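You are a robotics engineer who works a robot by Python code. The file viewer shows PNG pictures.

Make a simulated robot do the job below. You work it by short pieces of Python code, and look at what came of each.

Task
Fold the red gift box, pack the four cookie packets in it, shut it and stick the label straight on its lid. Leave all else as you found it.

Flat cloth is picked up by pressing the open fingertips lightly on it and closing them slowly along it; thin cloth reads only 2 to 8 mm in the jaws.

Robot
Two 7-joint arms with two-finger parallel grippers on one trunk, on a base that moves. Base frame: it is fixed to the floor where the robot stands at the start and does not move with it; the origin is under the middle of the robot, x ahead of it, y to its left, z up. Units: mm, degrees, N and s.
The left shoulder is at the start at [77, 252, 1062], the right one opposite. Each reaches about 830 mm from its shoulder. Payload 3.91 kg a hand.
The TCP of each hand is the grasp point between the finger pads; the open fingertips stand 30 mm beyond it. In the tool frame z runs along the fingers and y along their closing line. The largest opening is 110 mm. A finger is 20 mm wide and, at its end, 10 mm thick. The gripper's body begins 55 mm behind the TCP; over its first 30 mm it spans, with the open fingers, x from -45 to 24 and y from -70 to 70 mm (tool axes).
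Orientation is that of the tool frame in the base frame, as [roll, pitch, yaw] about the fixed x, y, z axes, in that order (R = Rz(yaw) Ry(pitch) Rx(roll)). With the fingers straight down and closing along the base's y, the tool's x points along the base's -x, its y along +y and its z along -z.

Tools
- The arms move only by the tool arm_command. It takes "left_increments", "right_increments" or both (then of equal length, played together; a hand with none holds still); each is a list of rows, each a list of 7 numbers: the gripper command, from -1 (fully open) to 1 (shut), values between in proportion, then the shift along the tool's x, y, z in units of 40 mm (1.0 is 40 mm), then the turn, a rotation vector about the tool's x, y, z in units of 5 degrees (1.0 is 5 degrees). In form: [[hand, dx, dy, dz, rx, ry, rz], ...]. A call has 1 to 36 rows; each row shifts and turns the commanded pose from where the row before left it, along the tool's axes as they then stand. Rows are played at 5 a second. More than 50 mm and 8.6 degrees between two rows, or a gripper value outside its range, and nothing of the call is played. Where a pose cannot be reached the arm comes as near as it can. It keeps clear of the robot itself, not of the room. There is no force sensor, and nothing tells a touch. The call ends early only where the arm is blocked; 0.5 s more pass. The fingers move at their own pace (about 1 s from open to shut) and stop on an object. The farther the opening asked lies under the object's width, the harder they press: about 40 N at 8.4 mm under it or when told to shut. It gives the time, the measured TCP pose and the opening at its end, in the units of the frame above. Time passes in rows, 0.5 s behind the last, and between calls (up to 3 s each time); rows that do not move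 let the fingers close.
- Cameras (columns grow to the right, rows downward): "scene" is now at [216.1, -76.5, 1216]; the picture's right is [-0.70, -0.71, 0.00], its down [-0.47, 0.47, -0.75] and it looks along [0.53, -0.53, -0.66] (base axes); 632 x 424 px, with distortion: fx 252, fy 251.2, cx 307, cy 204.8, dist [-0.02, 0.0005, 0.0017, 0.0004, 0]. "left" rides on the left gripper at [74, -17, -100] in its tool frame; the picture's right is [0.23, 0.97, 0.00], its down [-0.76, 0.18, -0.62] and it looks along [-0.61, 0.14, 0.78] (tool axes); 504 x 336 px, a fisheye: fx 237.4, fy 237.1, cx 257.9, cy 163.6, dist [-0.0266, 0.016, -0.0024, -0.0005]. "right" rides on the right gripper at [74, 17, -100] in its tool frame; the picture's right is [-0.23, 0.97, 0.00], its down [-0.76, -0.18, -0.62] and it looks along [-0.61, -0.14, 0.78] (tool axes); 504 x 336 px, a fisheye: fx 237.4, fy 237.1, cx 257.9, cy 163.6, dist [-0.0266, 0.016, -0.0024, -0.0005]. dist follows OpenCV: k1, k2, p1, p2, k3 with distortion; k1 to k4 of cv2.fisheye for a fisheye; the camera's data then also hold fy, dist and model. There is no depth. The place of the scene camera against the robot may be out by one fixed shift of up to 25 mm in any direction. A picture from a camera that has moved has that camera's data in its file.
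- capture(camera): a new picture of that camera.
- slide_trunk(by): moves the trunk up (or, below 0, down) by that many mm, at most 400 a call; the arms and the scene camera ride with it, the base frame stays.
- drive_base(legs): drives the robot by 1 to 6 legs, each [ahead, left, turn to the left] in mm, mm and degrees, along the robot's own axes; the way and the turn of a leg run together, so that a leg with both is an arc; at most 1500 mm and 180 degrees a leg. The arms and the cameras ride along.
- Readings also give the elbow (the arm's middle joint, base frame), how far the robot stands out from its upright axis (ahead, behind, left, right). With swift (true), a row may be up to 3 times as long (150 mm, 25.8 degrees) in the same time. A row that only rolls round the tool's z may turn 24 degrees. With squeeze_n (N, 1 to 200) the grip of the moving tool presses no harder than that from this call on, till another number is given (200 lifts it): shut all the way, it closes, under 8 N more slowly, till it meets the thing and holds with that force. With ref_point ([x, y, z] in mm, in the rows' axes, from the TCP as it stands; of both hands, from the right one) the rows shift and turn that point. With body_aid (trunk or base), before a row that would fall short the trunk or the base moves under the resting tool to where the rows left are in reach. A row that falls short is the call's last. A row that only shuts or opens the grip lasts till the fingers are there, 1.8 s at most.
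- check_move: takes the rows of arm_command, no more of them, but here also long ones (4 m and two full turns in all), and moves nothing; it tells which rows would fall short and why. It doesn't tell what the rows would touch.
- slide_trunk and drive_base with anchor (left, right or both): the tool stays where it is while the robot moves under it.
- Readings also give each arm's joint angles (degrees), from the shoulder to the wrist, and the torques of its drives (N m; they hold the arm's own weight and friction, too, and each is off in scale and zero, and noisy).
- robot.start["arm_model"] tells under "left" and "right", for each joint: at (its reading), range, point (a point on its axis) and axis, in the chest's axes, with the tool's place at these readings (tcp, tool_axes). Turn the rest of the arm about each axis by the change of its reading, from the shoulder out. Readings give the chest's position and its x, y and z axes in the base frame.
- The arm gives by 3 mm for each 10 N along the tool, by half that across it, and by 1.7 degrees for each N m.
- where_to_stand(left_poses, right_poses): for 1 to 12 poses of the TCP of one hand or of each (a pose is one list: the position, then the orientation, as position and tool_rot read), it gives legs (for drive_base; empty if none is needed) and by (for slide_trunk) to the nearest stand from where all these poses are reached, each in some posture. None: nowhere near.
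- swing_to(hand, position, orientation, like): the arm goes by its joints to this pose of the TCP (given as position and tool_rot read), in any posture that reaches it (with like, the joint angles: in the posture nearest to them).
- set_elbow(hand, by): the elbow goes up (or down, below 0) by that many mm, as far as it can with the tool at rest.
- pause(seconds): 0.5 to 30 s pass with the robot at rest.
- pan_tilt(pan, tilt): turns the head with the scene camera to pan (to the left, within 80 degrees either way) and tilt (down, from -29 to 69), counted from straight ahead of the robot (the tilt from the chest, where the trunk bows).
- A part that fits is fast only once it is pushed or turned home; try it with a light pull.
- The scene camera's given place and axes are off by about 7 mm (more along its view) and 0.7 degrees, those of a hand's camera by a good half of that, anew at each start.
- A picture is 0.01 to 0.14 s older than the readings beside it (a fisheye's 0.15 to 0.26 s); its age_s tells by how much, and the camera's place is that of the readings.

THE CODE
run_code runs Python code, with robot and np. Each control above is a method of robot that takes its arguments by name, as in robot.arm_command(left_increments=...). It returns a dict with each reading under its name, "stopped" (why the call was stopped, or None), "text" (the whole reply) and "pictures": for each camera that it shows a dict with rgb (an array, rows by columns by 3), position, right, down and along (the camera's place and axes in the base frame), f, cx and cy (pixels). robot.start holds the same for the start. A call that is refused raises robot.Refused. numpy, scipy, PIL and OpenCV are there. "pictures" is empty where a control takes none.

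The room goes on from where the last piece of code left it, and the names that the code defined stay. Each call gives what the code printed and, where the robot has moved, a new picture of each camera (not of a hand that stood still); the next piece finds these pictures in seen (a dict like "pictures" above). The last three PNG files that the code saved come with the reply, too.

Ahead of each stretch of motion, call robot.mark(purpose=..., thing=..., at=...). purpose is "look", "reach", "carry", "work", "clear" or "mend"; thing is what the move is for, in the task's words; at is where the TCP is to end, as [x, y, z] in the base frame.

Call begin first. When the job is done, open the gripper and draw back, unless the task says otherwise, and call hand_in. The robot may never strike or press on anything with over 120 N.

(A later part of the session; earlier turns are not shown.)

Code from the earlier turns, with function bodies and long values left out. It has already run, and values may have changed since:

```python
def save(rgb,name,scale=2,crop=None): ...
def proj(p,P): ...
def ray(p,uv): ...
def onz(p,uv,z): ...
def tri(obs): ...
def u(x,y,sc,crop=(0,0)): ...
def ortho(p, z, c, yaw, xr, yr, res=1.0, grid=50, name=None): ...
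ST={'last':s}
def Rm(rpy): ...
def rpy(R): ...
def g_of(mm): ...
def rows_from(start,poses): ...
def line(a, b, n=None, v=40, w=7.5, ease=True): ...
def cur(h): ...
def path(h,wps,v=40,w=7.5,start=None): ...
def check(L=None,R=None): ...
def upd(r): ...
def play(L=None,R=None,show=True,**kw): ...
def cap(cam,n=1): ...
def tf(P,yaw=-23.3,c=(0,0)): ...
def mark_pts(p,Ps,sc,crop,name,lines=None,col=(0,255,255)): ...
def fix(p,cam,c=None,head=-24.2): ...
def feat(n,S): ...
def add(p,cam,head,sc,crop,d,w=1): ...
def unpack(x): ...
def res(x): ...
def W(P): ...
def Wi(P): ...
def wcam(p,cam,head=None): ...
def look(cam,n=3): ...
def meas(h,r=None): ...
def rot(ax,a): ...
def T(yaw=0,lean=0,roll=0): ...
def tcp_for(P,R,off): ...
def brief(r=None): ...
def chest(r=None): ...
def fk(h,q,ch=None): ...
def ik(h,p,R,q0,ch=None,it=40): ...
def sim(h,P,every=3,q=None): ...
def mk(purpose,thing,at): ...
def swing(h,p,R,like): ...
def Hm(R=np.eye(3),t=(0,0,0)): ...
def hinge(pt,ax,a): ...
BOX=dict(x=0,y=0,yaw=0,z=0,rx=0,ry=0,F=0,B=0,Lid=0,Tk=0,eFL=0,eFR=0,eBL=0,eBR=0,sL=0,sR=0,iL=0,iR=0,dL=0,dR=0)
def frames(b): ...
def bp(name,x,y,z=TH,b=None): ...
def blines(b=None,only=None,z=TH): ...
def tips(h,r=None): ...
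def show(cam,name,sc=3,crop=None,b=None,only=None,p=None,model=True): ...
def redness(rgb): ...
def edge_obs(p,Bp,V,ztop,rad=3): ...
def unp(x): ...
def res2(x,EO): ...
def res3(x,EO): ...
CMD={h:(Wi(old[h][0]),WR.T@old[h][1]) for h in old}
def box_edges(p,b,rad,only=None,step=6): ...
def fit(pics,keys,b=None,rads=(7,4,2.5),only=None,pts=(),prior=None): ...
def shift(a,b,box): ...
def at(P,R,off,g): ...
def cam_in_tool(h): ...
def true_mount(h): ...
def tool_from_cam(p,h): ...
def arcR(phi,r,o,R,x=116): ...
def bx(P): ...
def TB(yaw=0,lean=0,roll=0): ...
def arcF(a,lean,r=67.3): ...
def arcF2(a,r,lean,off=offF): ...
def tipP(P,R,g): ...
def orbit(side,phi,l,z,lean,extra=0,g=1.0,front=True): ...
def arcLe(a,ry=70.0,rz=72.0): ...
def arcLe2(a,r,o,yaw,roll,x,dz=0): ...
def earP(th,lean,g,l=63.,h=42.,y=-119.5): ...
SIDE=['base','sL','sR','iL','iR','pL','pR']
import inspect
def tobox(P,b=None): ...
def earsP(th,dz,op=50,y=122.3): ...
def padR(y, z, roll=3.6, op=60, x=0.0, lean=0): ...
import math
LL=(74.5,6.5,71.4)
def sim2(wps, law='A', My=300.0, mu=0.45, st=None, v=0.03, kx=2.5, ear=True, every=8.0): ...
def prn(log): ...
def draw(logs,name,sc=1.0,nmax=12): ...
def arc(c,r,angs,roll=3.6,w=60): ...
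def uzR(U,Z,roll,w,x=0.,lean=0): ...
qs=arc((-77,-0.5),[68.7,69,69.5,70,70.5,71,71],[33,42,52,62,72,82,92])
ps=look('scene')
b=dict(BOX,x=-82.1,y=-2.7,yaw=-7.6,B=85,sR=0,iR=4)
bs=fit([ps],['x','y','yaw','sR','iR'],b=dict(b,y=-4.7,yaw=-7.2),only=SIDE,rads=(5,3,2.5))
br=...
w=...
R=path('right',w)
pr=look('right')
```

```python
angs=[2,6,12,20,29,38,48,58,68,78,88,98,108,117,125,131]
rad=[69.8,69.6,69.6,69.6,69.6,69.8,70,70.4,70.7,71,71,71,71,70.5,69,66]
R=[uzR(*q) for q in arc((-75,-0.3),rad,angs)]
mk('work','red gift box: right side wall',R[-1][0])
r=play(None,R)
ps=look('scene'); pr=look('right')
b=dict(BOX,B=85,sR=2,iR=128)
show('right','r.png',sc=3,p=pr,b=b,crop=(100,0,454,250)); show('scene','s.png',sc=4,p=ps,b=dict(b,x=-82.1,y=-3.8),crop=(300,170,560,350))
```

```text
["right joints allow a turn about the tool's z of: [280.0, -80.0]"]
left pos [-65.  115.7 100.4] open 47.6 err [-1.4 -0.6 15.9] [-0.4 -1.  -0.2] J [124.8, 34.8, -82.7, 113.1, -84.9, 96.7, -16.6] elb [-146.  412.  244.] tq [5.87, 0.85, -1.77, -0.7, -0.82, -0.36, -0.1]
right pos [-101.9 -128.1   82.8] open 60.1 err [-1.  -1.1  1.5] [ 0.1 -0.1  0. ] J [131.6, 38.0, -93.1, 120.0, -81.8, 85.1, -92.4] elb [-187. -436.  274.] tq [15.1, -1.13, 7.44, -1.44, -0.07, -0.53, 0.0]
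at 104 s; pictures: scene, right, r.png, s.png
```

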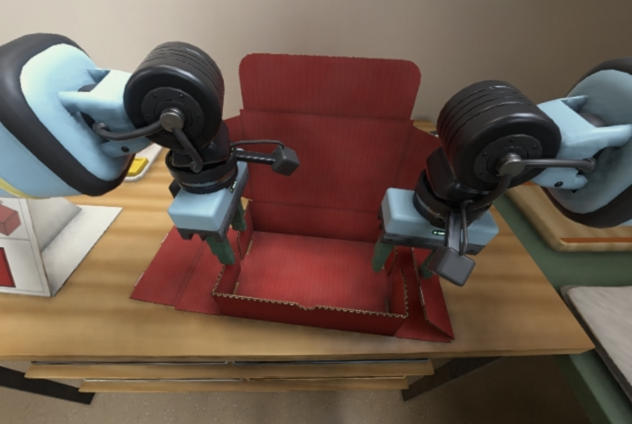

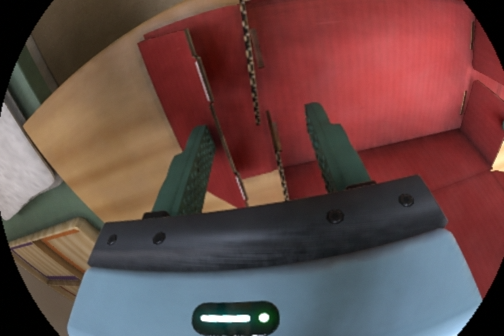

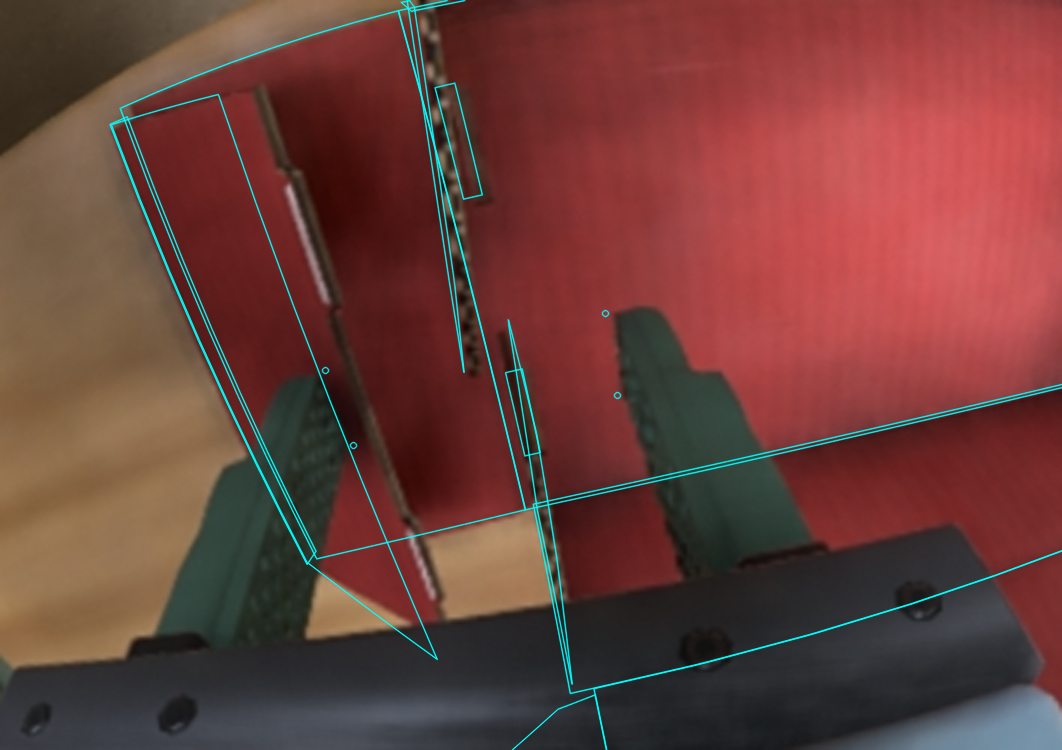

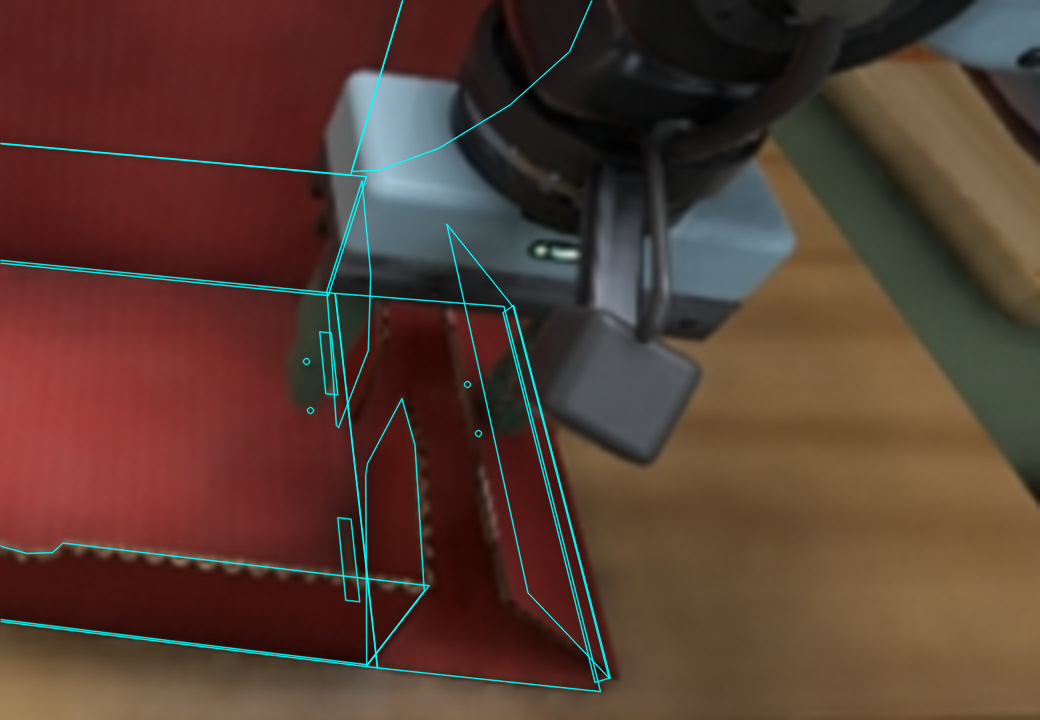

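```python
cr=(100,0,454,250)
pts=[(pr,'iR',(-73.6,-275.4),u(262,88,3,cr)),(pr,'pR',(-77,-204),u(112,127,3,cr)),(pr,'iR',(0,-275.4),u(365,410,3,cr))]
br=fit([pr],['x','y','sR','iR','eFR','eBR'],b=dict(BOX,B=85,sR=4,iR=130,eFR=85,eBR=90),only=SIDE+['eFR','eBR'],rads=(0,4,2.5),pts=pts[:2],prior={'x':2,'y':2})
show('right','r.png',sc=3,p=pr,b=br,crop=cr)
src=inspect.getsource(sim2).replace("else: M[m]=My*(th[m]-mx[m]/2)/max(mx[m]/2,0.05)*math.sqrt(max(mx[m],0.1)/1.57)",
"""elif law=='D': M[m]=My/0.89*(th[m]-max(0,0.56*(mx[m]-0.35)))
                elif law=='F': M[m]=My/0.785*(th[m]-max(0,min(mx[m]/2,mx[m]-0.5)))
                elif law=='G':
                    r0=max(0,min(mx[m]/2,mx[m]-0.4)); M[m]=My*(th[m]-r0)/max(mx[m]-r0,0.4)*(0.8+0.2*mx[m]/1.57)
                elif law=='H':
                    M[m]=My/0.6*(th[m]-max(0,min(1.6,mx[m]-0.6)))
                else: M[m]=My*(th[m]-mx[m]/2)/max(mx[m]/2,0.05)*math.sqrt(max(mx[m],0.1)/1.57)""")
SIMSRC=src; exec(src)
def st0(i=133,s=4,f=0.5):
    r=math.radians; return dict(a=[r(s),r(s+i*f),r(s+i)],th0=[0]*3,mx=[r(s),r(i*f),r(i*(1-f))])
wp=[(-31,52,3.6,60),(-50,50,10,75),(-72,36,20,95),(-88,18,29,108),(-92,7,33,110),(-80,6.5,33,110),(-68,9,34,110),(-58,22,36,110),(-45,40,40,110),(-24,55,44,110),(1,61,48,108),(1,61,48,62),(1,60,30,62),(1,58,10,60),(1,52,0,52),(1,42,0,38),(1,28,0,22),(1,16,0,6)]
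logs=[]
for law in 'DFG':
    lg,st=sim2(wp,law,st=st0()); prn(lg); logs.append(lg); print()
draw(logs[:2],'sim.png',nmax=18)
```

```text
{'x': (-83.2, 0.1), 'y': (-0.4, 0.3), 'sR': (3.0, 0.5), 'iR': (133.8, 0.7), 'eFR': (82.6, 0.4), 'eBR': (90.0, 20.0)} [71] rms 1.08
1 hand -51 51 r10 w75 s -0 i 57+56 tip -50 72 f -2.6 2.8 c0/2@46:3.5
2 hand -73 36 r20 w95 s 9 i 40+39 tip -81 88 f -1.3 0.5 c1/2@43:1.2
3 hand -85 18 r29 w108 s 2 i 28+33 tip -111 72 f 8.6 -0.2 c0/2@11:12.4 c1/2@36:4.8
4 hand -87 12 r33 w110 s -1 i 19+39 tip -119 63 f 12.7 15.3 c0/2@11:28.5 v1/2@71:1.2 c1/2@36:8.4
5 hand -80 7 r33 w110 s -0 i 31+31 tip -114 67 f -0.9 0.6 c0/2@2:0.8 c1/2@27:1.3
6 hand -73 10 r34 w110 s -0 i 41+36 tip -97 74 f -12.2 4.0 v0/1@6:10.4 c1/2@27:2.9
7 hand -70 24 r36 w110 s 9 i 47+24 tip -90 88 f -29.1 5.2 v0/1@6:14.7 c0/2@0:15.4
8 hand -47 40 r40 w110 s 24 i 45+42 tip -45 104 f -4.0 1.4 c1/2@23:4.2
9 hand -26 56 r44 w110 s 40 i 47+43 tip -11 110 f -4.1 2.4 c1/2@23:4.7
10 hand -4 66 r48 w108 s 55 i 62+42 tip 27 93 f -11.9 17.0 c1/2@6:20.1
11 hand -3 66 r48 w62 s 55 i 64+45 tip 30 88 f -10.7 15.8 c1/2@6:18.1
12 hand -1 63 r30 w62 s 61 i 50+40 tip 29 107 f -6.1 8.6 c1/2@6:8.6 c1/2@23:1.8
13 hand -0 59 r10 w60 s 67 i 49+44 tip 41 99 f -3.3 4.1 c1/2@23:4.9
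14 hand -0 54 r0 w52 s 69 i 56+49 tip 48 83 f -3.5 6.5 c1/2@23:6.8
15 hand 1 47 r0 w38 s 60 i 64+56 tip 38 71 f 0.2 16.3 c1/2@17:7.3 c1/2@34:7.4 v2/2@71:6.0 v3/2@71:0.8 e0/2@36:8.8
16 hand 0 30 r0 w22 s 39 i 75+66 tip 16 53 f -2.3 5.2 c1/2@38:3.8 c1/2@55:1.4
17 hand 1 17 r0 w6 s 27 i 78+75 tip 6 41 f 0.9 3.8 c1/2@66:2.8 v2/2@71:2.2

1 hand -51 51 r10 w75 s -0 i 57+56 tip -50 72 f -2.2 2.4 c0/2@46:3.0
2 hand -72 36 r20 w95 s 5 i 42+41 tip -81 84 f -0.8 0.3 c1/2@47:0.7
3 hand -86 19 r29 w108 s -0 i 30+34 tip -111 69 f 4.5 2.4 c0/2@16:8.1 c1/2@41:3.0
4 hand -89 14 r33 w110 s -1 i 17+41 tip -119 62 f 7.1 23.9 c0/2@15:29.2 v1/2@71:2.3 c1/2@40:8.1
5 hand -80 7 r33 w110 s -0 i 31+31 tip -113 68 f 0.0 0.0 
6 hand -72 10 r34 w110 s -0 i 40+37 tip -95 75 f -11.0 4.8 v0/1@6:10.2 c1/2@27:1.7
7 hand -69 23 r36 w110 s 8 i 52+30 tip -77 89 f -28.2 4.8 v0/1@6:13.4 c0/2@0:15.5
8 hand -59 45 r40 w110 s 24 i 69+34 tip -24 95 f -34.1 16.2 c0/2@1:36.9
9 hand -38 66 r44 w110 s 46 i 78+23 tip 12 99 f -34.9 37.6 c0/2@2:65.2 c0/2@11:14.7
10 hand -7 80 r48 w108 s 72 i 77+6 tip 47 106 f -21.0 64.3 v0/1@6:13.2 c0/2@2:88.3 c0/2@11:31.3
11 hand -7 81 r48 w62 s 72 i 77+6 tip 48 106 f -20.4 64.5 v0/1@6:13.3 c0/2@2:88.3 c0/2@11:31.3
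12 hand -6 77 r30 w62 s 72 i 81+17 tip 52 88 f -18.3 56.4 c0/2@2:83.3 c0/2@12:24.5
13 hand -6 73 r10 w60 s 71 i 87+26 tip 53 69 f -16.5 49.4 c0/2@3:68.7 c0/2@13:20.5
14 hand -5 71 r0 w52 s 70 i 90+26 tip 52 66 f -15.4 62.7 c0/2@4:62.3 c0/2@14:1.7 e0/2@22:12.2
15 hand -5 69 r0 w38 s 70 i 99+17 tip 52 66 f -16.0 88.7 c0/2@4:85.2 c2/2@52:1.7 e0/2@22:24.5
16 hand -15 45 r0 w22 s 50 i 125+37 tip 19 21 f -41.2 56.5 c0/2@21:87.0 c0/2@29:61.0
17 hand -16 25 r0 w6 s 28 i 123+48 tip 7 16 f -41.1 29.1 c0/2@37:60.8 c0/2@47:46.8

1 hand -51 51 r10 w75 s -0 i 57+56 tip -50 72 f -2.9 3.1 c0/2@46:3.9
2 hand -72 36 r20 w95 s 5 i 42+42 tip -81 83 f -1.2 0.5 c1/2@48:1.1
3 hand -87 19 r29 w108 s -0 i 30+34 tip -111 69 f 3.9 3.7 c0/2@16:8.3 c1/2@41:3.2
4 hand -89 15 r33 w110 s -1 i 19+39 tip -119 62 f 6.6 25.5 c0/2@16:29.8 v1/2@71:2.6 c1/2@41:7.9
5 hand -80 7 r33 w110 s -0 i 31+31 tip -113 68 f 0.0 0.0 
6 hand -72 10 r34 w110 s -0 i 40+37 tip -95 75 f -11.6 4.7 v0/1@6:10.4 c1/2@27:2.2
7 hand -70 23 r36 w110 s 8 i 48+31 tip -81 89 f -29.0 4.5 v0/1@6:13.7 c0/2@0:16.1
8 hand -60 45 r40 w110 s 24 i 61+34 tip -34 101 f -36.6 16.0 c0/2@1:39.7
9 hand -39 66 r44 w110 s 46 i 74+27 tip 11 99 f -36.5 37.5 c0/2@2:65.6 c0/2@12:14.3
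10 hand -8 81 r48 w108 s 72 i 71+14 tip 48 104 f -22.2 65.1 v0/1@6:10.7 c0/2@2:93.1 c0/2@11:33.2
11 hand -8 81 r48 w62 s 72 i 71+14 tip 48 104 f -21.7 65.2 v0/1@6:10.9 c0/2@2:93.1 c0/2@11:33.3
12 hand -7 77 r30 w62 s 71 i 76+23 tip 52 88 f -19.4 57.4 c0/2@3:85.0 c0/2@12:25.1
13 hand -6 73 r10 w60 s 70 i 85+29 tip 52 69 f -17.4 49.1 c0/2@4:69.2 c0/2@13:21.5
14 hand -5 71 r0 w52 s 70 i 88+28 tip 51 66 f -16.1 62.6 c0/2@4:62.1 c0/2@14:1.5 e0/2@23:12.8
15 hand -6 69 r0 w38 s 69 i 97+18 tip 51 66 f -16.7 88.5 c0/2@4:85.0 c2/2@52:1.8 e0/2@23:26.0
16 hand -16 45 r0 w22 s 50 i 127+35 tip 19 21 f -42.1 56.7 c0/2@20:86.7 c0/2@29:60.6
17 hand -16 25 r0 w6 s 28 i 126+45 tip 8 16 f -41.2 29.4 c0/2@37:61.0 c0/2@46:46.9
at 104 s; pictures: r.png, sim.png
```

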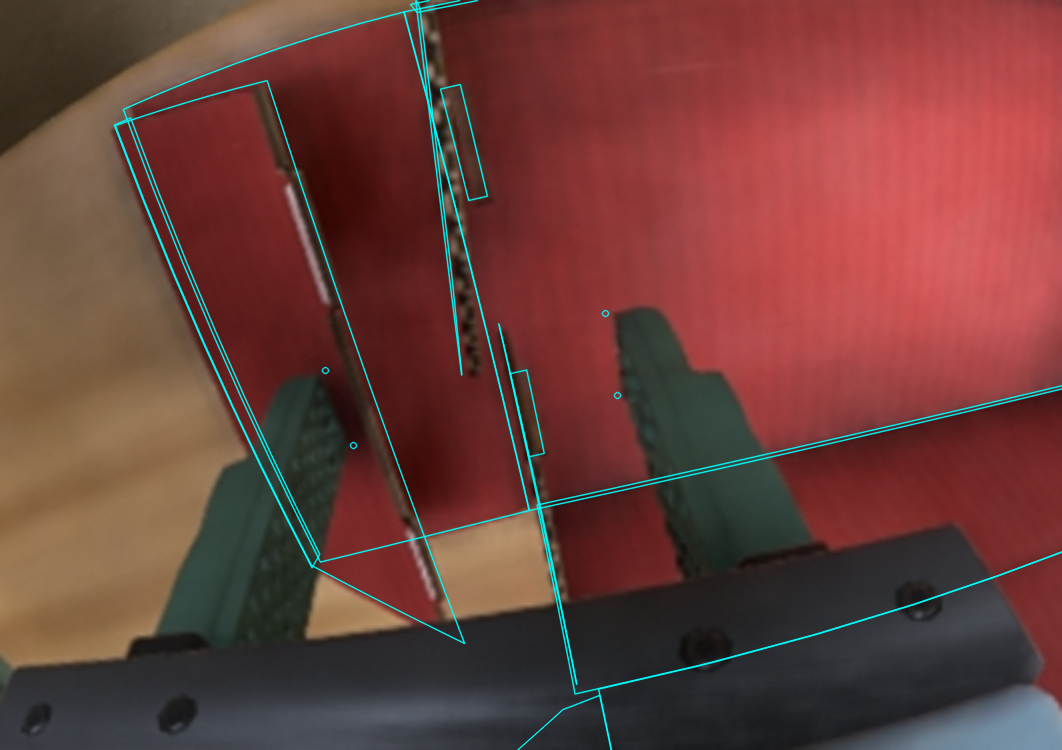

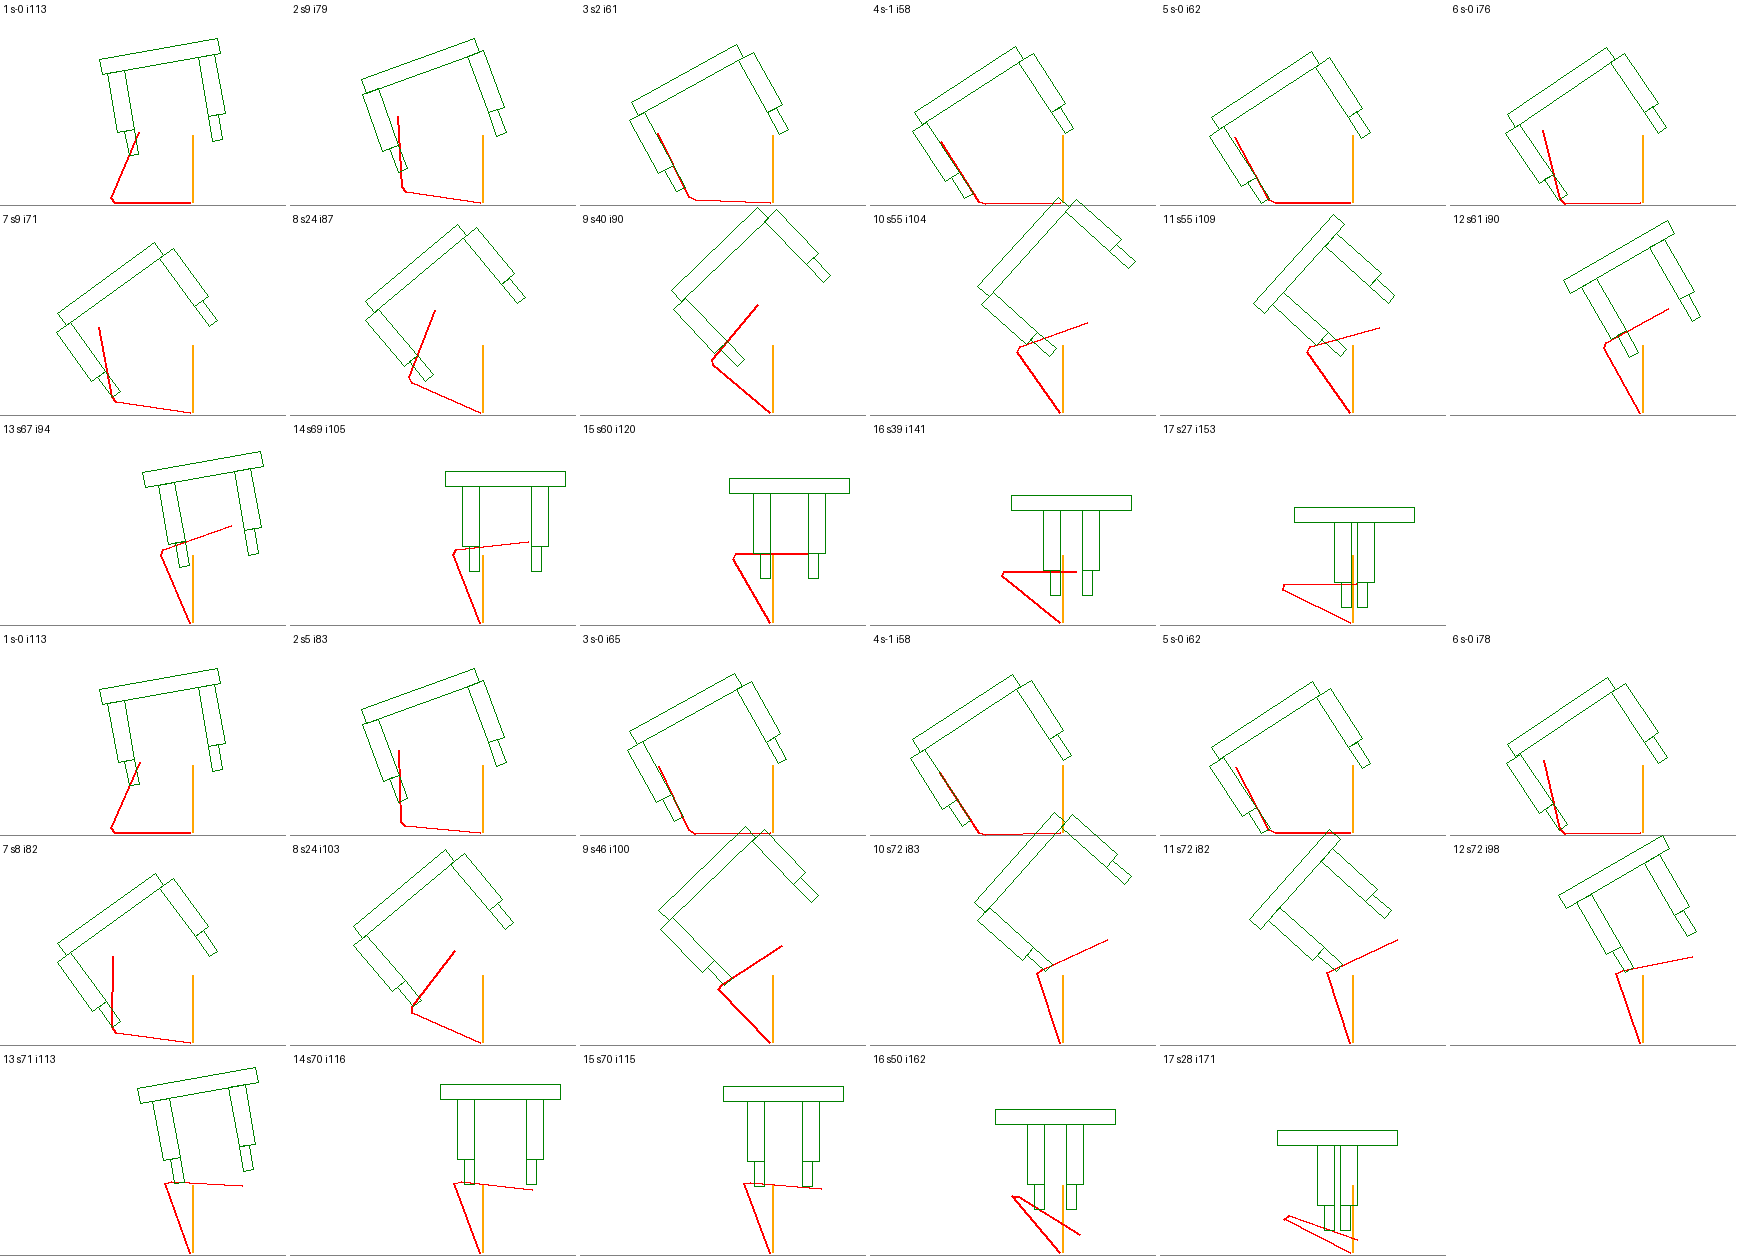

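```python
src=SIMSRC.replace("""if abs(e)<1.05 or (key in FR and abs(e)<4):
                                sg=FR[key][2] if key in FR else (1 if e>0 else -1); pen=1.05-sg*e""",
"""if -1.05<e<3.5 and (j<2 or l<LL[2]-0.5 or e<0):
                                sg=-1; pen=1.05-sg*e""")
assert src!=SIMSRC; SIM2=src; exec(src)
def rest_state(law,i=134,s=3,f=0.5,My=300):
    st=st0(i,s,f); lg,st=sim2([(-200,150,0,60),(-200,200,0,60)],law,My=My,st=st); return st,lg[-1]
def S2(ro=55,w0=70,zl=10,w1=64):
    return [(-150,zl+10,ro,w0),(-120,zl,ro,w0),(-100,zl,ro,w0),(-80,zl,ro,w0),(-64,zl+1,ro,w0),(-54,22,ro,w0),(-42,42,ro-3,w0),(-22,56,ro-8,w0-3),(0,60,ro-15,w1),(1,60,25,w1),(1,58,10,60),(1,52,0,52),(1,42,0,38),(1,28,0,22),(1,16,0,6)]
logs=[]
for law in 'DFGH':
    st,e=rest_state(law); print(law,'rest',round(e['s']),round(e['i1']+e['i2']))
    lg,st=sim2(S2(),law,st=st); prn(lg); logs.append(lg); print()
draw([logs[0],logs[2]],'sim.png',nmax=18)
```

```text
D rest 0 53
1 hand -120 10 r55 w70 s 0 i 26+26 tip -124 61 f 0.0 0.0 
2 hand -100 10 r55 w70 s 0 i 26+26 tip -124 61 f 0.0 0.0 
3 hand -81 10 r55 w70 s 4 i 26+25 tip -120 69 f -2.7 -0.2 v0/1@6:0.7 c0/2@0:1.8
4 hand -65 11 r55 w70 s 13 i 25+25 tip -110 85 f -1.5 -0.9 v0/0@74:1.6
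5 hand -55 22 r55 w70 s 24 i 24+24 tip -93 105 f -2.2 -1.3 v0/0@74:2.3
6 hand -43 41 r52 w70 s 44 i 24+24 tip -54 130 f -1.3 -3.7 c0/0@58:3.6
7 hand -24 55 r47 w67 s 66 i 13+15 tip -26 147 f -5.3 -3.7 c0/0@59:8.8 v3/2@71:3.4
8 hand -3 60 r40 w64 s 87 i 2+4 tip 1 153 f -8.3 -0.9 c0/0@59:10.6 v3/2@71:4.3
9 hand -2 60 r25 w64 s 89 i 11+12 tip 26 148 f -6.9 -1.2 c0/0@59:7.9 v3/2@71:0.9
10 hand -1 59 r10 w60 s 89 i 19+20 tip 44 138 f -6.2 3.7 c0/0@58:7.1 v3/2@71:1.0
11 hand -1 53 r0 w52 s 90 i 21+21 tip 50 135 f -5.2 3.0 v0/0@74:3.8 c0/0@52:2.1 v3/2@71:0.8
12 hand -2 51 r0 w38 s 89 i 15+25 tip 46 137 f -6.6 31.4 v0/0@74:11.2 c0/0@50:3.9 v1/0@74:1.5 c1/1@1:7.4 v3/2@71:12.0 v4/2@71:30.0
13 hand -1 29 r0 w22 s 90 i 32+32 tip 67 113 f -5.0 3.3 c0/0@28:1.4 v1/0@74:2.1 c1/0@53:1.8 v4/2@71:0.9
14 hand -1 17 r0 w6 s 90 i 36+35 tip 71 104 f -5.0 3.3 c0/0@16:1.3 v1/0@74:2.2 c1/0@41:1.7 c4/2@62:1.0

F rest 0 67
1 hand -120 10 r55 w70 s 0 i 34+34 tip -108 70 f 0.0 0.0 
2 hand -100 10 r55 w70 s 0 i 34+34 tip -108 70 f 0.0 0.0 
3 hand -82 10 r55 w70 s -0 i 37+34 tip -104 72 f -6.3 0.5 c0/2@6:5.8
4 hand -74 12 r55 w70 s -0 i 70+47 tip -45 71 f -25.4 4.9 v0/1@6:3.7 c0/2@6:21.0
5 hand -69 24 r55 w70 s 7 i 83+40 tip -29 72 f -37.1 7.4 v0/1@6:18.3 c0/1@6:12.2 c0/2@9:5.0
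6 hand -58 49 r52 w70 s 27 i 82+31 tip -9 87 f -40.5 21.9 v0/1@6:24.4 c0/1@6:20.1
7 hand -36 69 r47 w67 s 50 i 91+28 tip 28 77 f -34.4 43.6 v0/1@6:27.2 c0/1@6:29.2 e0/2@46:0.6
8 hand -7 79 r40 w64 s 74 i 93+22 tip 56 64 f -18.3 64.2 v0/1@6:32.0 c0/1@6:38.8 e0/2@18:3.0
9 hand -5 78 r25 w64 s 74 i 91+24 tip 56 62 f -16.0 59.0 v0/1@6:30.4 c0/1@6:32.5 e0/2@18:3.3
10 hand -3 74 r10 w60 s 72 i 87+31 tip 54 62 f -9.5 52.8 c0/2@4:50.5 e0/2@20:11.0
11 hand -3 72 r0 w52 s 72 i 89+29 tip 54 61 f -9.3 66.3 c0/2@4:49.8 c0/2@14:13.7 e0/2@20:20.7
12 hand -3 70 r0 w38 s 72 i 96+22 tip 54 61 f -9.8 94.4 c0/2@4:63.1 c0/2@14:28.0 e0/2@20:36.4
13 hand 1 29 r0 w22 s 33 i 93+74 tip 8 22 f -0.3 4.1 c0/2@53:3.8
14 hand 1 16 r0 w6 s 26 i 92+86 tip 1 10 f 0.0 0.8 c0/2@60:0.8 E0/2@71:8.0

G rest 0 67
1 hand -120 10 r55 w70 s 0 i 34+34 tip -108 70 f 0.0 0.0 
2 hand -100 10 r55 w70 s 0 i 34+34 tip -108 70 f 0.0 0.0 
3 hand -82 10 r55 w70 s -0 i 36+34 tip -104 72 f -6.4 0.5 c0/2@6:5.8
4 hand -75 12 r55 w70 s -0 i 64+47 tip -51 73 f -27.1 4.7 c0/2@6:27.0
5 hand -69 24 r55 w70 s 7 i 81+40 tip -29 72 f -37.6 7.4 v0/1@6:19.0 c0/1@6:10.0 c0/2@9:7.1
6 hand -59 48 r52 w70 s 27 i 78+32 tip -12 90 f -41.7 21.3 v0/1@6:26.1 c0/1@6:19.2
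7 hand -36 69 r47 w67 s 50 i 90+29 tip 27 76 f -35.5 42.8 v0/1@6:27.1 c0/1@6:29.3 e0/2@46:0.6
8 hand -8 80 r40 w64 s 73 i 91+24 tip 56 64 f -19.2 64.4 v0/1@6:31.1 c0/1@6:39.5 e0/2@18:3.0
9 hand -6 78 r25 w64 s 74 i 90+26 tip 56 62 f -16.8 59.2 v0/1@6:30.2 c0/1@6:32.7 e0/2@18:3.4
10 hand -5 76 r10 w60 s 74 i 90+26 tip 56 62 f -15.0 58.3 v0/1@6:30.3 c0/1@6:28.8 e0/2@18:3.4
11 hand -3 72 r0 w52 s 72 i 88+30 tip 54 61 f -9.9 66.4 c0/2@4:49.8 c0/2@14:13.8 e0/2@20:20.6
12 hand -3 71 r0 w38 s 72 i 96+22 tip 54 61 f -10.4 94.4 c0/2@4:63.1 c0/2@14:28.1 e0/2@20:36.7
13 hand 1 29 r0 w22 s 33 i 102+65 tip 9 22 f -0.3 4.1 c0/2@52:3.7
14 hand 1 16 r0 w6 s 28 i 107+74 tip 1 6 f 0.0 0.0 E0/2@71:10.9

H rest 0 65
1 hand -120 10 r55 w70 s 0 i 33+33 tip -110 69 f 0.0 0.0 
2 hand -100 10 r55 w70 s 0 i 33+33 tip -110 69 f 0.0 0.0 
3 hand -82 10 r55 w70 s 1 i 35+33 tip -106 72 f -6.1 0.3 c0/2@5:5.5
4 hand -76 12 r55 w70 s 0 i 62+45 tip -56 75 f -29.1 3.6 c0/2@5:28.9
5 hand -70 25 r55 w70 s 10 i 84+38 tip -25 74 f -38.9 9.5 v0/1@6:25.1 c0/2@6:11.7
6 hand -58 49 r52 w70 s 31 i 82+33 tip -3 86 f -39.4 22.8 v0/1@6:34.1 c0/1@2:9.4 c0/2@5:1.1
7 hand -36 70 r47 w67 s 54 i 78+31 tip 29 87 f -34.4 44.8 v0/1@6:28.8 c0/1@2:26.7
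8 hand -6 79 r40 w64 s 79 i 71+31 tip 63 76 f -14.9 63.6 v0/0@74:33.3 v0/1@6:24.2 c0/0@73:22.5
9 hand -4 78 r25 w64 s 80 i 78+32 tip 63 64 f -11.5 57.7 v0/0@74:27.2 v0/1@6:35.5 c0/0@73:20.9
10 hand -3 75 r10 w60 s 80 i 89+32 tip 60 49 f -10.4 56.5 v0/0@74:20.8 v0/1@6:43.1 c0/0@73:21.1 c0/2@4:3.2 e0/2@11:0.3
11 hand -3 75 r0 w52 s 80 i 93+30 tip 59 48 f -9.0 57.6 v0/0@74:12.0 v0/1@6:35.2 c0/1@0:19.2 c0/2@4:4.3 e0/2@11:8.6
12 hand -3 74 r0 w38 s 80 i 95+26 tip 60 49 f -9.8 105.0 v0/0@74:17.9 v0/1@6:45.9 c0/0@74:21.6 c0/1@0:35.1 c0/2@4:17.2 e0/2@11:11.2
13 hand -3 73 r0 w22 s 80 i 101+19 tip 60 50 f -10.8 147.6 v0/0@74:15.9 v0/1@6:53.2 c0/0@73:19.8 c0/1@0:55.2 c0/2@4:26.2 e0/2@11:20.9
14 hand -4 71 r0 w6 s 79 i 108+11 tip 61 52 f -11.5 183.5 v0/0@74:13.9 v0/1@6:60.6 c0/0@72:17.6 c0/1@1:75.0 c0/2@4:35.0 e0/2@11:30.6
at 104 s; pictures: sim.png
```

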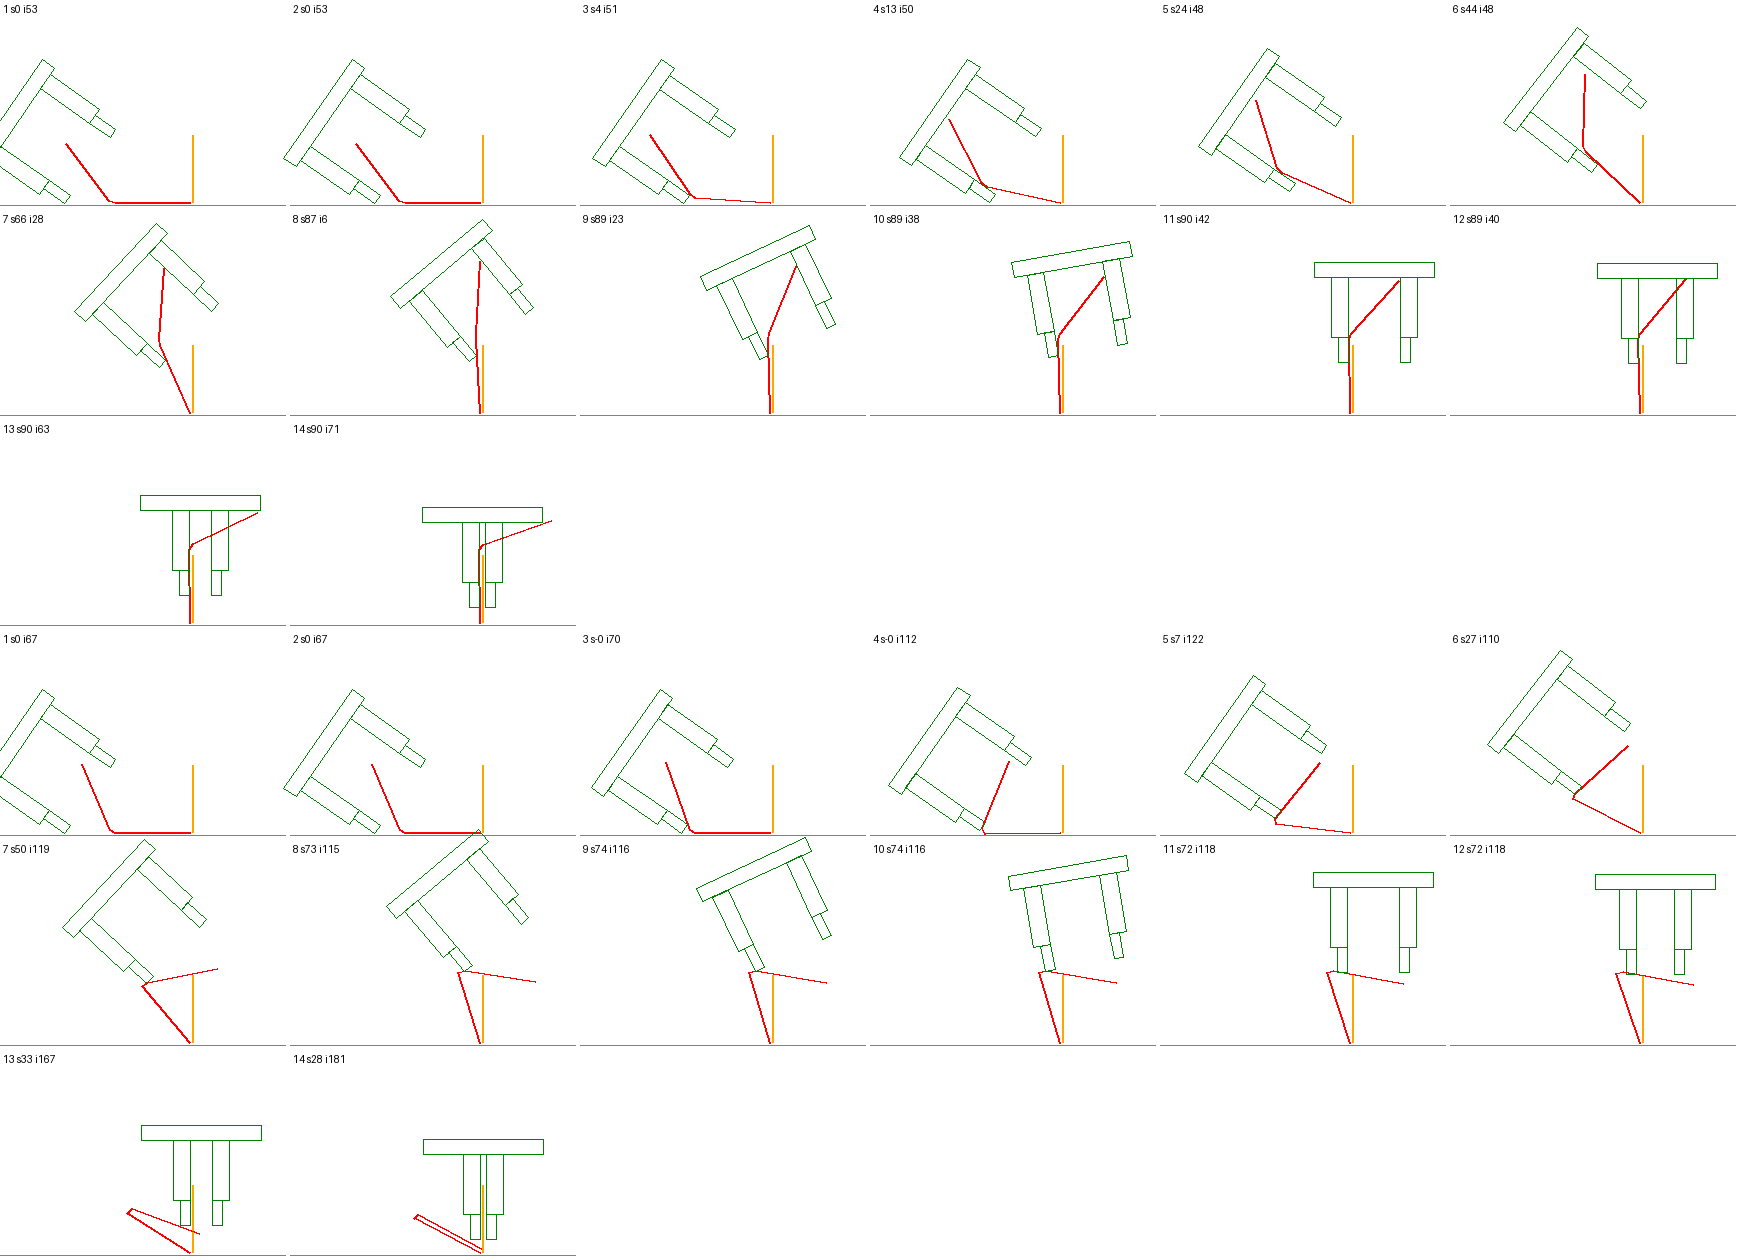

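```python
def chain(s,i):
    r=np.radians([s,s+i/2,s+i]); d=np.c_[-np.cos(r),np.sin(r)]; P=[np.array([0,1.05])]
    for j in range(3): P.append(P[-1]+LL[j]*d[j])
    return P,d
def upper(s,i,l,ro,w):
    P,d=chain(s,i); a=np.radians(s+i); n=np.array([-np.sin(a),-np.cos(a)]); q=P[2]+d[2]*l+1.05*n
    e=np.array([np.cos(np.radians(ro)),np.sin(np.radians(ro))])
    if s+i+ro<180: q=q-10*e
    q=q-w*e; return (q[0],q[1],ro,w)
def S2(ro=50):
    return [(-165,11,ro-5,40),upper(0,60,42,ro-5,40),upper(10,72,45,ro-2,50),upper(18,85,48,ro,58),upper(24,98,51,ro,62),upper(28,110,50,ro,62),
      (-57,27,ro,60),(-42,43,ro-2,60),(-22,56,ro-6,60),(1,60,ro-14,62),(1,60,22,62),(1,58,10,60),(1,54,0,56),(1,42,0,42),(1,28,0,25),(1,16,0,6)]
print(np.round(S2(),0))
REST={law:rest_state(law)[0] for law in 'DFGH'}
logs=[]
for law in 'DFGH':
    lg,st=sim2(S2(),law,st=REST[law]); prn(lg); logs.append(lg); print()
draw([logs[0],logs[2]],'sim.png',nmax=18)
```

```text
[[-165.   11.   45.   40.]
 [-137.    5.   45.   40.]
 [-125.   18.   48.   50.]
 [-108.   25.   50.   58.]
 [ -90.   26.   50.   62.]
 [ -70.   29.   50.   62.]
 [ -57.   27.   50.   60.]
 [ -42.   43.   48.   60.]
 [ -22.   56.   44.   60.]
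 [   1.   60.   36.   62.]
 [   1.   60.   22.   62.]
 [   1.   58.   10.   60.]
 [   1.   54.    0.   56.]
 [   1.   42.    0.   42.]
 [   1.   28.    0.   25.]
 [   1.   16.    0.    6.]]
1 hand -140 7 r45 w40 s -0 i 27+32 tip -117 65 f -7.0 8.3 c2/2@46:3.4 v3/2@71:8.6
2 hand -126 18 r48 w50 s 14 i 33+32 tip -91 94 f -1.0 -0.6 c2/2@40:1.1
3 hand -109 25 r50 w58 s 24 i 39+37 tip -59 108 f -2.0 -0.1 c2/2@40:1.9
4 hand -91 27 r50 w62 s 32 i 45+43 tip -28 109 f -2.8 1.0 c2/2@39:2.9
5 hand -72 30 r50 w62 s 43 i 51+47 tip 2 104 f -3.9 2.9 c2/2@29:4.7
6 hand -59 28 r50 w60 s 49 i 58+52 tip 20 89 f -4.4 4.8 c2/2@29:6.0
7 hand -43 44 r48 w60 s 62 i 48+44 tip 32 104 f -2.5 2.1 c2/2@33:3.0
8 hand -23 56 r44 w60 s 68 i 44+44 tip 40 105 f -2.7 -0.7 c0/0@59:3.6 c2/2@50:2.0
9 hand -1 60 r36 w62 s 90 i 36+36 tip 72 103 f -4.4 0.3 c0/0@59:4.5 c2/2@48:1.2
10 hand -0 60 r22 w62 s 91 i 44+42 tip 77 84 f -3.0 1.2 c0/0@59:1.9 c2/2@52:2.1
11 hand 0 59 r10 w60 s 91 i 52+49 tip 76 65 f -2.3 3.8 c0/0@58:1.7 c2/2@54:2.8
12 hand 0 55 r0 w56 s 91 i 59+56 tip 71 47 f -1.9 4.9 c0/0@54:2.1 c2/2@54:3.6
13 hand -0 44 r0 w42 s 90 i 67+68 tip 57 27 f -3.5 6.3 c0/0@43:6.1 v1/0@74:1.0 c1/0@68:2.0 c2/2@49:5.4
14 hand -1 31 r0 w25 s 90 i 85+75 tip 31 9 f -4.1 8.4 c0/0@29:5.4 v1/0@74:0.6 c1/0@54:2.7 c2/2@49:5.8
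15 hand -1 20 r0 w6 s 89 i 96+86 tip 3 4 f -5.3 12.3 c0/0@19:4.0 v1/0@74:25.1 c1/0@44:13.4 v3/1@6:26.4 c3/2@30:10.9 e0/2@6:3.4

1 hand -137 5 r45 w40 s 0 i 34+34 tip -108 70 f 0.0 0.0 
2 hand -126 18 r48 w50 s 9 i 37+36 tip -88 88 f -0.7 -0.4 c2/2@47:0.8
3 hand -109 25 r50 w58 s 17 i 43+42 tip -59 99 f -1.6 -0.3 c2/2@48:1.4
4 hand -91 26 r50 w62 s 23 i 50+48 tip -34 98 f -2.3 0.3 c2/2@51:2.1
5 hand -71 30 r50 w62 s 25 i 56+54 tip -17 89 f -2.8 1.1 c2/2@53:2.7
6 hand -58 28 r50 w60 s 27 i 61+58 tip -7 81 f -3.4 1.7 v0/0@74:0.4 c2/2@56:3.2
7 hand -43 43 r48 w60 s 45 i 53+53 tip 11 94 f -3.0 0.7 c0/0@60:3.3 c2/2@56:2.4
8 hand -23 56 r44 w60 s 68 i 44+44 tip 40 105 f -2.7 -1.4 c0/0@59:3.6 c2/2@50:1.3
9 hand -1 60 r36 w62 s 90 i 36+36 tip 72 102 f -5.0 -0.4 c0/0@59:5.1 c2/2@48:0.4
10 hand -0 60 r22 w62 s 90 i 44+43 tip 76 83 f -3.7 0.2 c0/0@59:2.9 c2/2@52:1.5
11 hand -0 59 r10 w60 s 91 i 52+49 tip 76 65 f -2.9 3.6 c0/0@58:2.4 c2/2@54:2.3
12 hand 0 55 r0 w56 s 91 i 59+56 tip 71 47 f -2.4 4.7 c0/0@54:2.5 c2/2@54:3.2
13 hand -0 44 r0 w42 s 90 i 67+68 tip 57 27 f -3.6 6.0 c0/0@43:5.8 v1/0@74:1.0 c1/0@68:2.1 c2/2@49:5.1
14 hand -1 30 r0 w25 s 90 i 83+76 tip 31 9 f -4.1 8.2 c0/0@29:5.2 v1/0@74:0.6 c1/0@54:2.7 c2/2@49:5.6
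15 hand -1 20 r0 w6 s 89 i 95+88 tip 3 4 f -5.3 12.4 c0/0@19:4.0 v1/0@74:25.2 c1/0@44:13.5 v3/1@6:26.5 c3/2@30:11.0 e0/2@6:3.4

1 hand -137 5 r45 w40 s 0 i 34+34 tip -108 70 f 0.0 0.0 
2 hand -126 18 r48 w50 s 8 i 38+37 tip -88 86 f -0.9 -0.6 c2/2@48:1.0
3 hand -109 25 r50 w58 s 15 i 45+43 tip -60 95 f -2.0 -0.4 c2/2@52:1.9
4 hand -91 26 r50 w62 s 18 i 52+50 tip -38 92 f -2.8 0.3 c2/2@58:2.6
5 hand -72 30 r50 w62 s 19 i 58+55 tip -24 85 f -5.7 1.8 c0/1@4:2.5 c2/2@60:3.0
6 hand -70 31 r50 w60 s 21 i 63+50 tip -21 86 f -32.2 12.4 c0/1@3:29.8 c2/2@58:2.5
7 hand -56 51 r48 w60 s 41 i 50+46 tip -4 105 f -34.1 27.2 v0/0@74:11.9 c0/1@1:28.4 c2/2@56:1.9
8 hand -23 56 r44 w60 s 68 i 45+44 tip 39 105 f -3.3 -1.6 c0/0@59:4.4 c2/2@50:1.8
9 hand -1 60 r36 w62 s 90 i 36+36 tip 72 102 f -5.0 -0.3 c0/0@59:5.0 c2/2@48:0.5
10 hand -0 60 r22 w62 s 91 i 44+43 tip 77 83 f -3.3 0.7 c0/0@59:2.4 c2/2@52:1.8
11 hand 0 59 r10 w60 s 91 i 51+49 tip 76 65 f -2.3 3.8 c0/0@58:1.6 c2/2@54:2.8
12 hand 0 56 r0 w56 s 91 i 59+56 tip 72 47 f -1.5 5.1 c0/0@54:1.7 c2/2@54:3.9
13 hand -0 44 r0 w42 s 91 i 67+67 tip 57 28 f -3.2 7.0 c0/0@43:7.0 v1/0@74:0.7 c1/0@68:2.0 c2/2@49:6.4
14 hand -1 31 r0 w25 s 90 i 86+74 tip 32 9 f -4.0 8.6 c0/0@30:5.6 v1/0@74:0.4 c1/0@55:2.7 c2/2@49:6.0
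15 hand -1 19 r0 w6 s 89 i 108+74 tip 3 2 f -5.1 11.5 c0/0@18:4.5 v1/0@74:22.4 c1/0@43:12.4 v3/1@6:23.8 c3/2@29:10.5 e0/2@4:3.4

1 hand -137 5 r45 w40 s 0 i 33+33 tip -110 69 f 0.0 0.0 
2 hand -126 18 r48 w50 s 9 i 37+36 tip -88 88 f -0.9 -0.6 c2/2@46:1.0
3 hand -109 25 r50 w58 s 18 i 43+41 tip -59 100 f -2.0 -0.4 c2/2@47:1.9
4 hand -91 26 r50 w62 s 24 i 49+47 tip -33 99 f -3.1 0.3 c2/2@50:2.8
5 hand -71 30 r50 w62 s 27 i 56+53 tip -17 91 f -3.8 1.5 c2/2@51:3.7
6 hand -59 28 r50 w60 s 27 i 61+58 tip -7 81 f -4.3 2.3 v0/0@74:0.4 c2/2@56:4.2
7 hand -44 43 r48 w60 s 45 i 53+53 tip 10 95 f -4.6 0.7 c0/0@61:5.0 c2/2@56:3.2
8 hand -24 56 r44 w60 s 68 i 44+44 tip 39 105 f -4.0 -0.3 c0/0@60:4.6 c2/2@51:2.0
9 hand -1 60 r36 w62 s 90 i 36+36 tip 72 103 f -4.8 0.2 c0/0@59:4.9 c2/2@48:0.7
10 hand -0 60 r22 w62 s 91 i 44+43 tip 77 83 f -3.1 1.0 c0/0@59:2.2 c2/2@52:2.0
11 hand 0 59 r10 w60 s 91 i 51+49 tip 77 65 f -2.1 3.9 c0/0@58:1.4 c2/2@54:3.0
12 hand 1 56 r0 w56 s 92 i 59+56 tip 72 47 f -1.2 5.2 c0/0@55:1.4 c2/2@54:4.1
13 hand -0 44 r0 w42 s 91 i 67+67 tip 57 28 f -3.1 7.2 c0/0@43:7.3 v1/0@74:0.6 c1/0@68:2.0 c2/2@49:6.7
14 hand -1 31 r0 w25 s 90 i 84+76 tip 31 9 f -4.0 8.6 c0/0@30:5.7 v1/0@74:0.3 c1/0@55:2.7 c2/2@49:6.1
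15 hand -1 19 r0 w6 s 89 i 108+74 tip 3 2 f -5.1 11.4 c0/0@18:4.4 v1/0@74:22.4 c1/0@43:12.4 v3/1@6:24.0 c3/2@29:10.2 e0/2@4:3.4
at 104 s; pictures: sim.png
```

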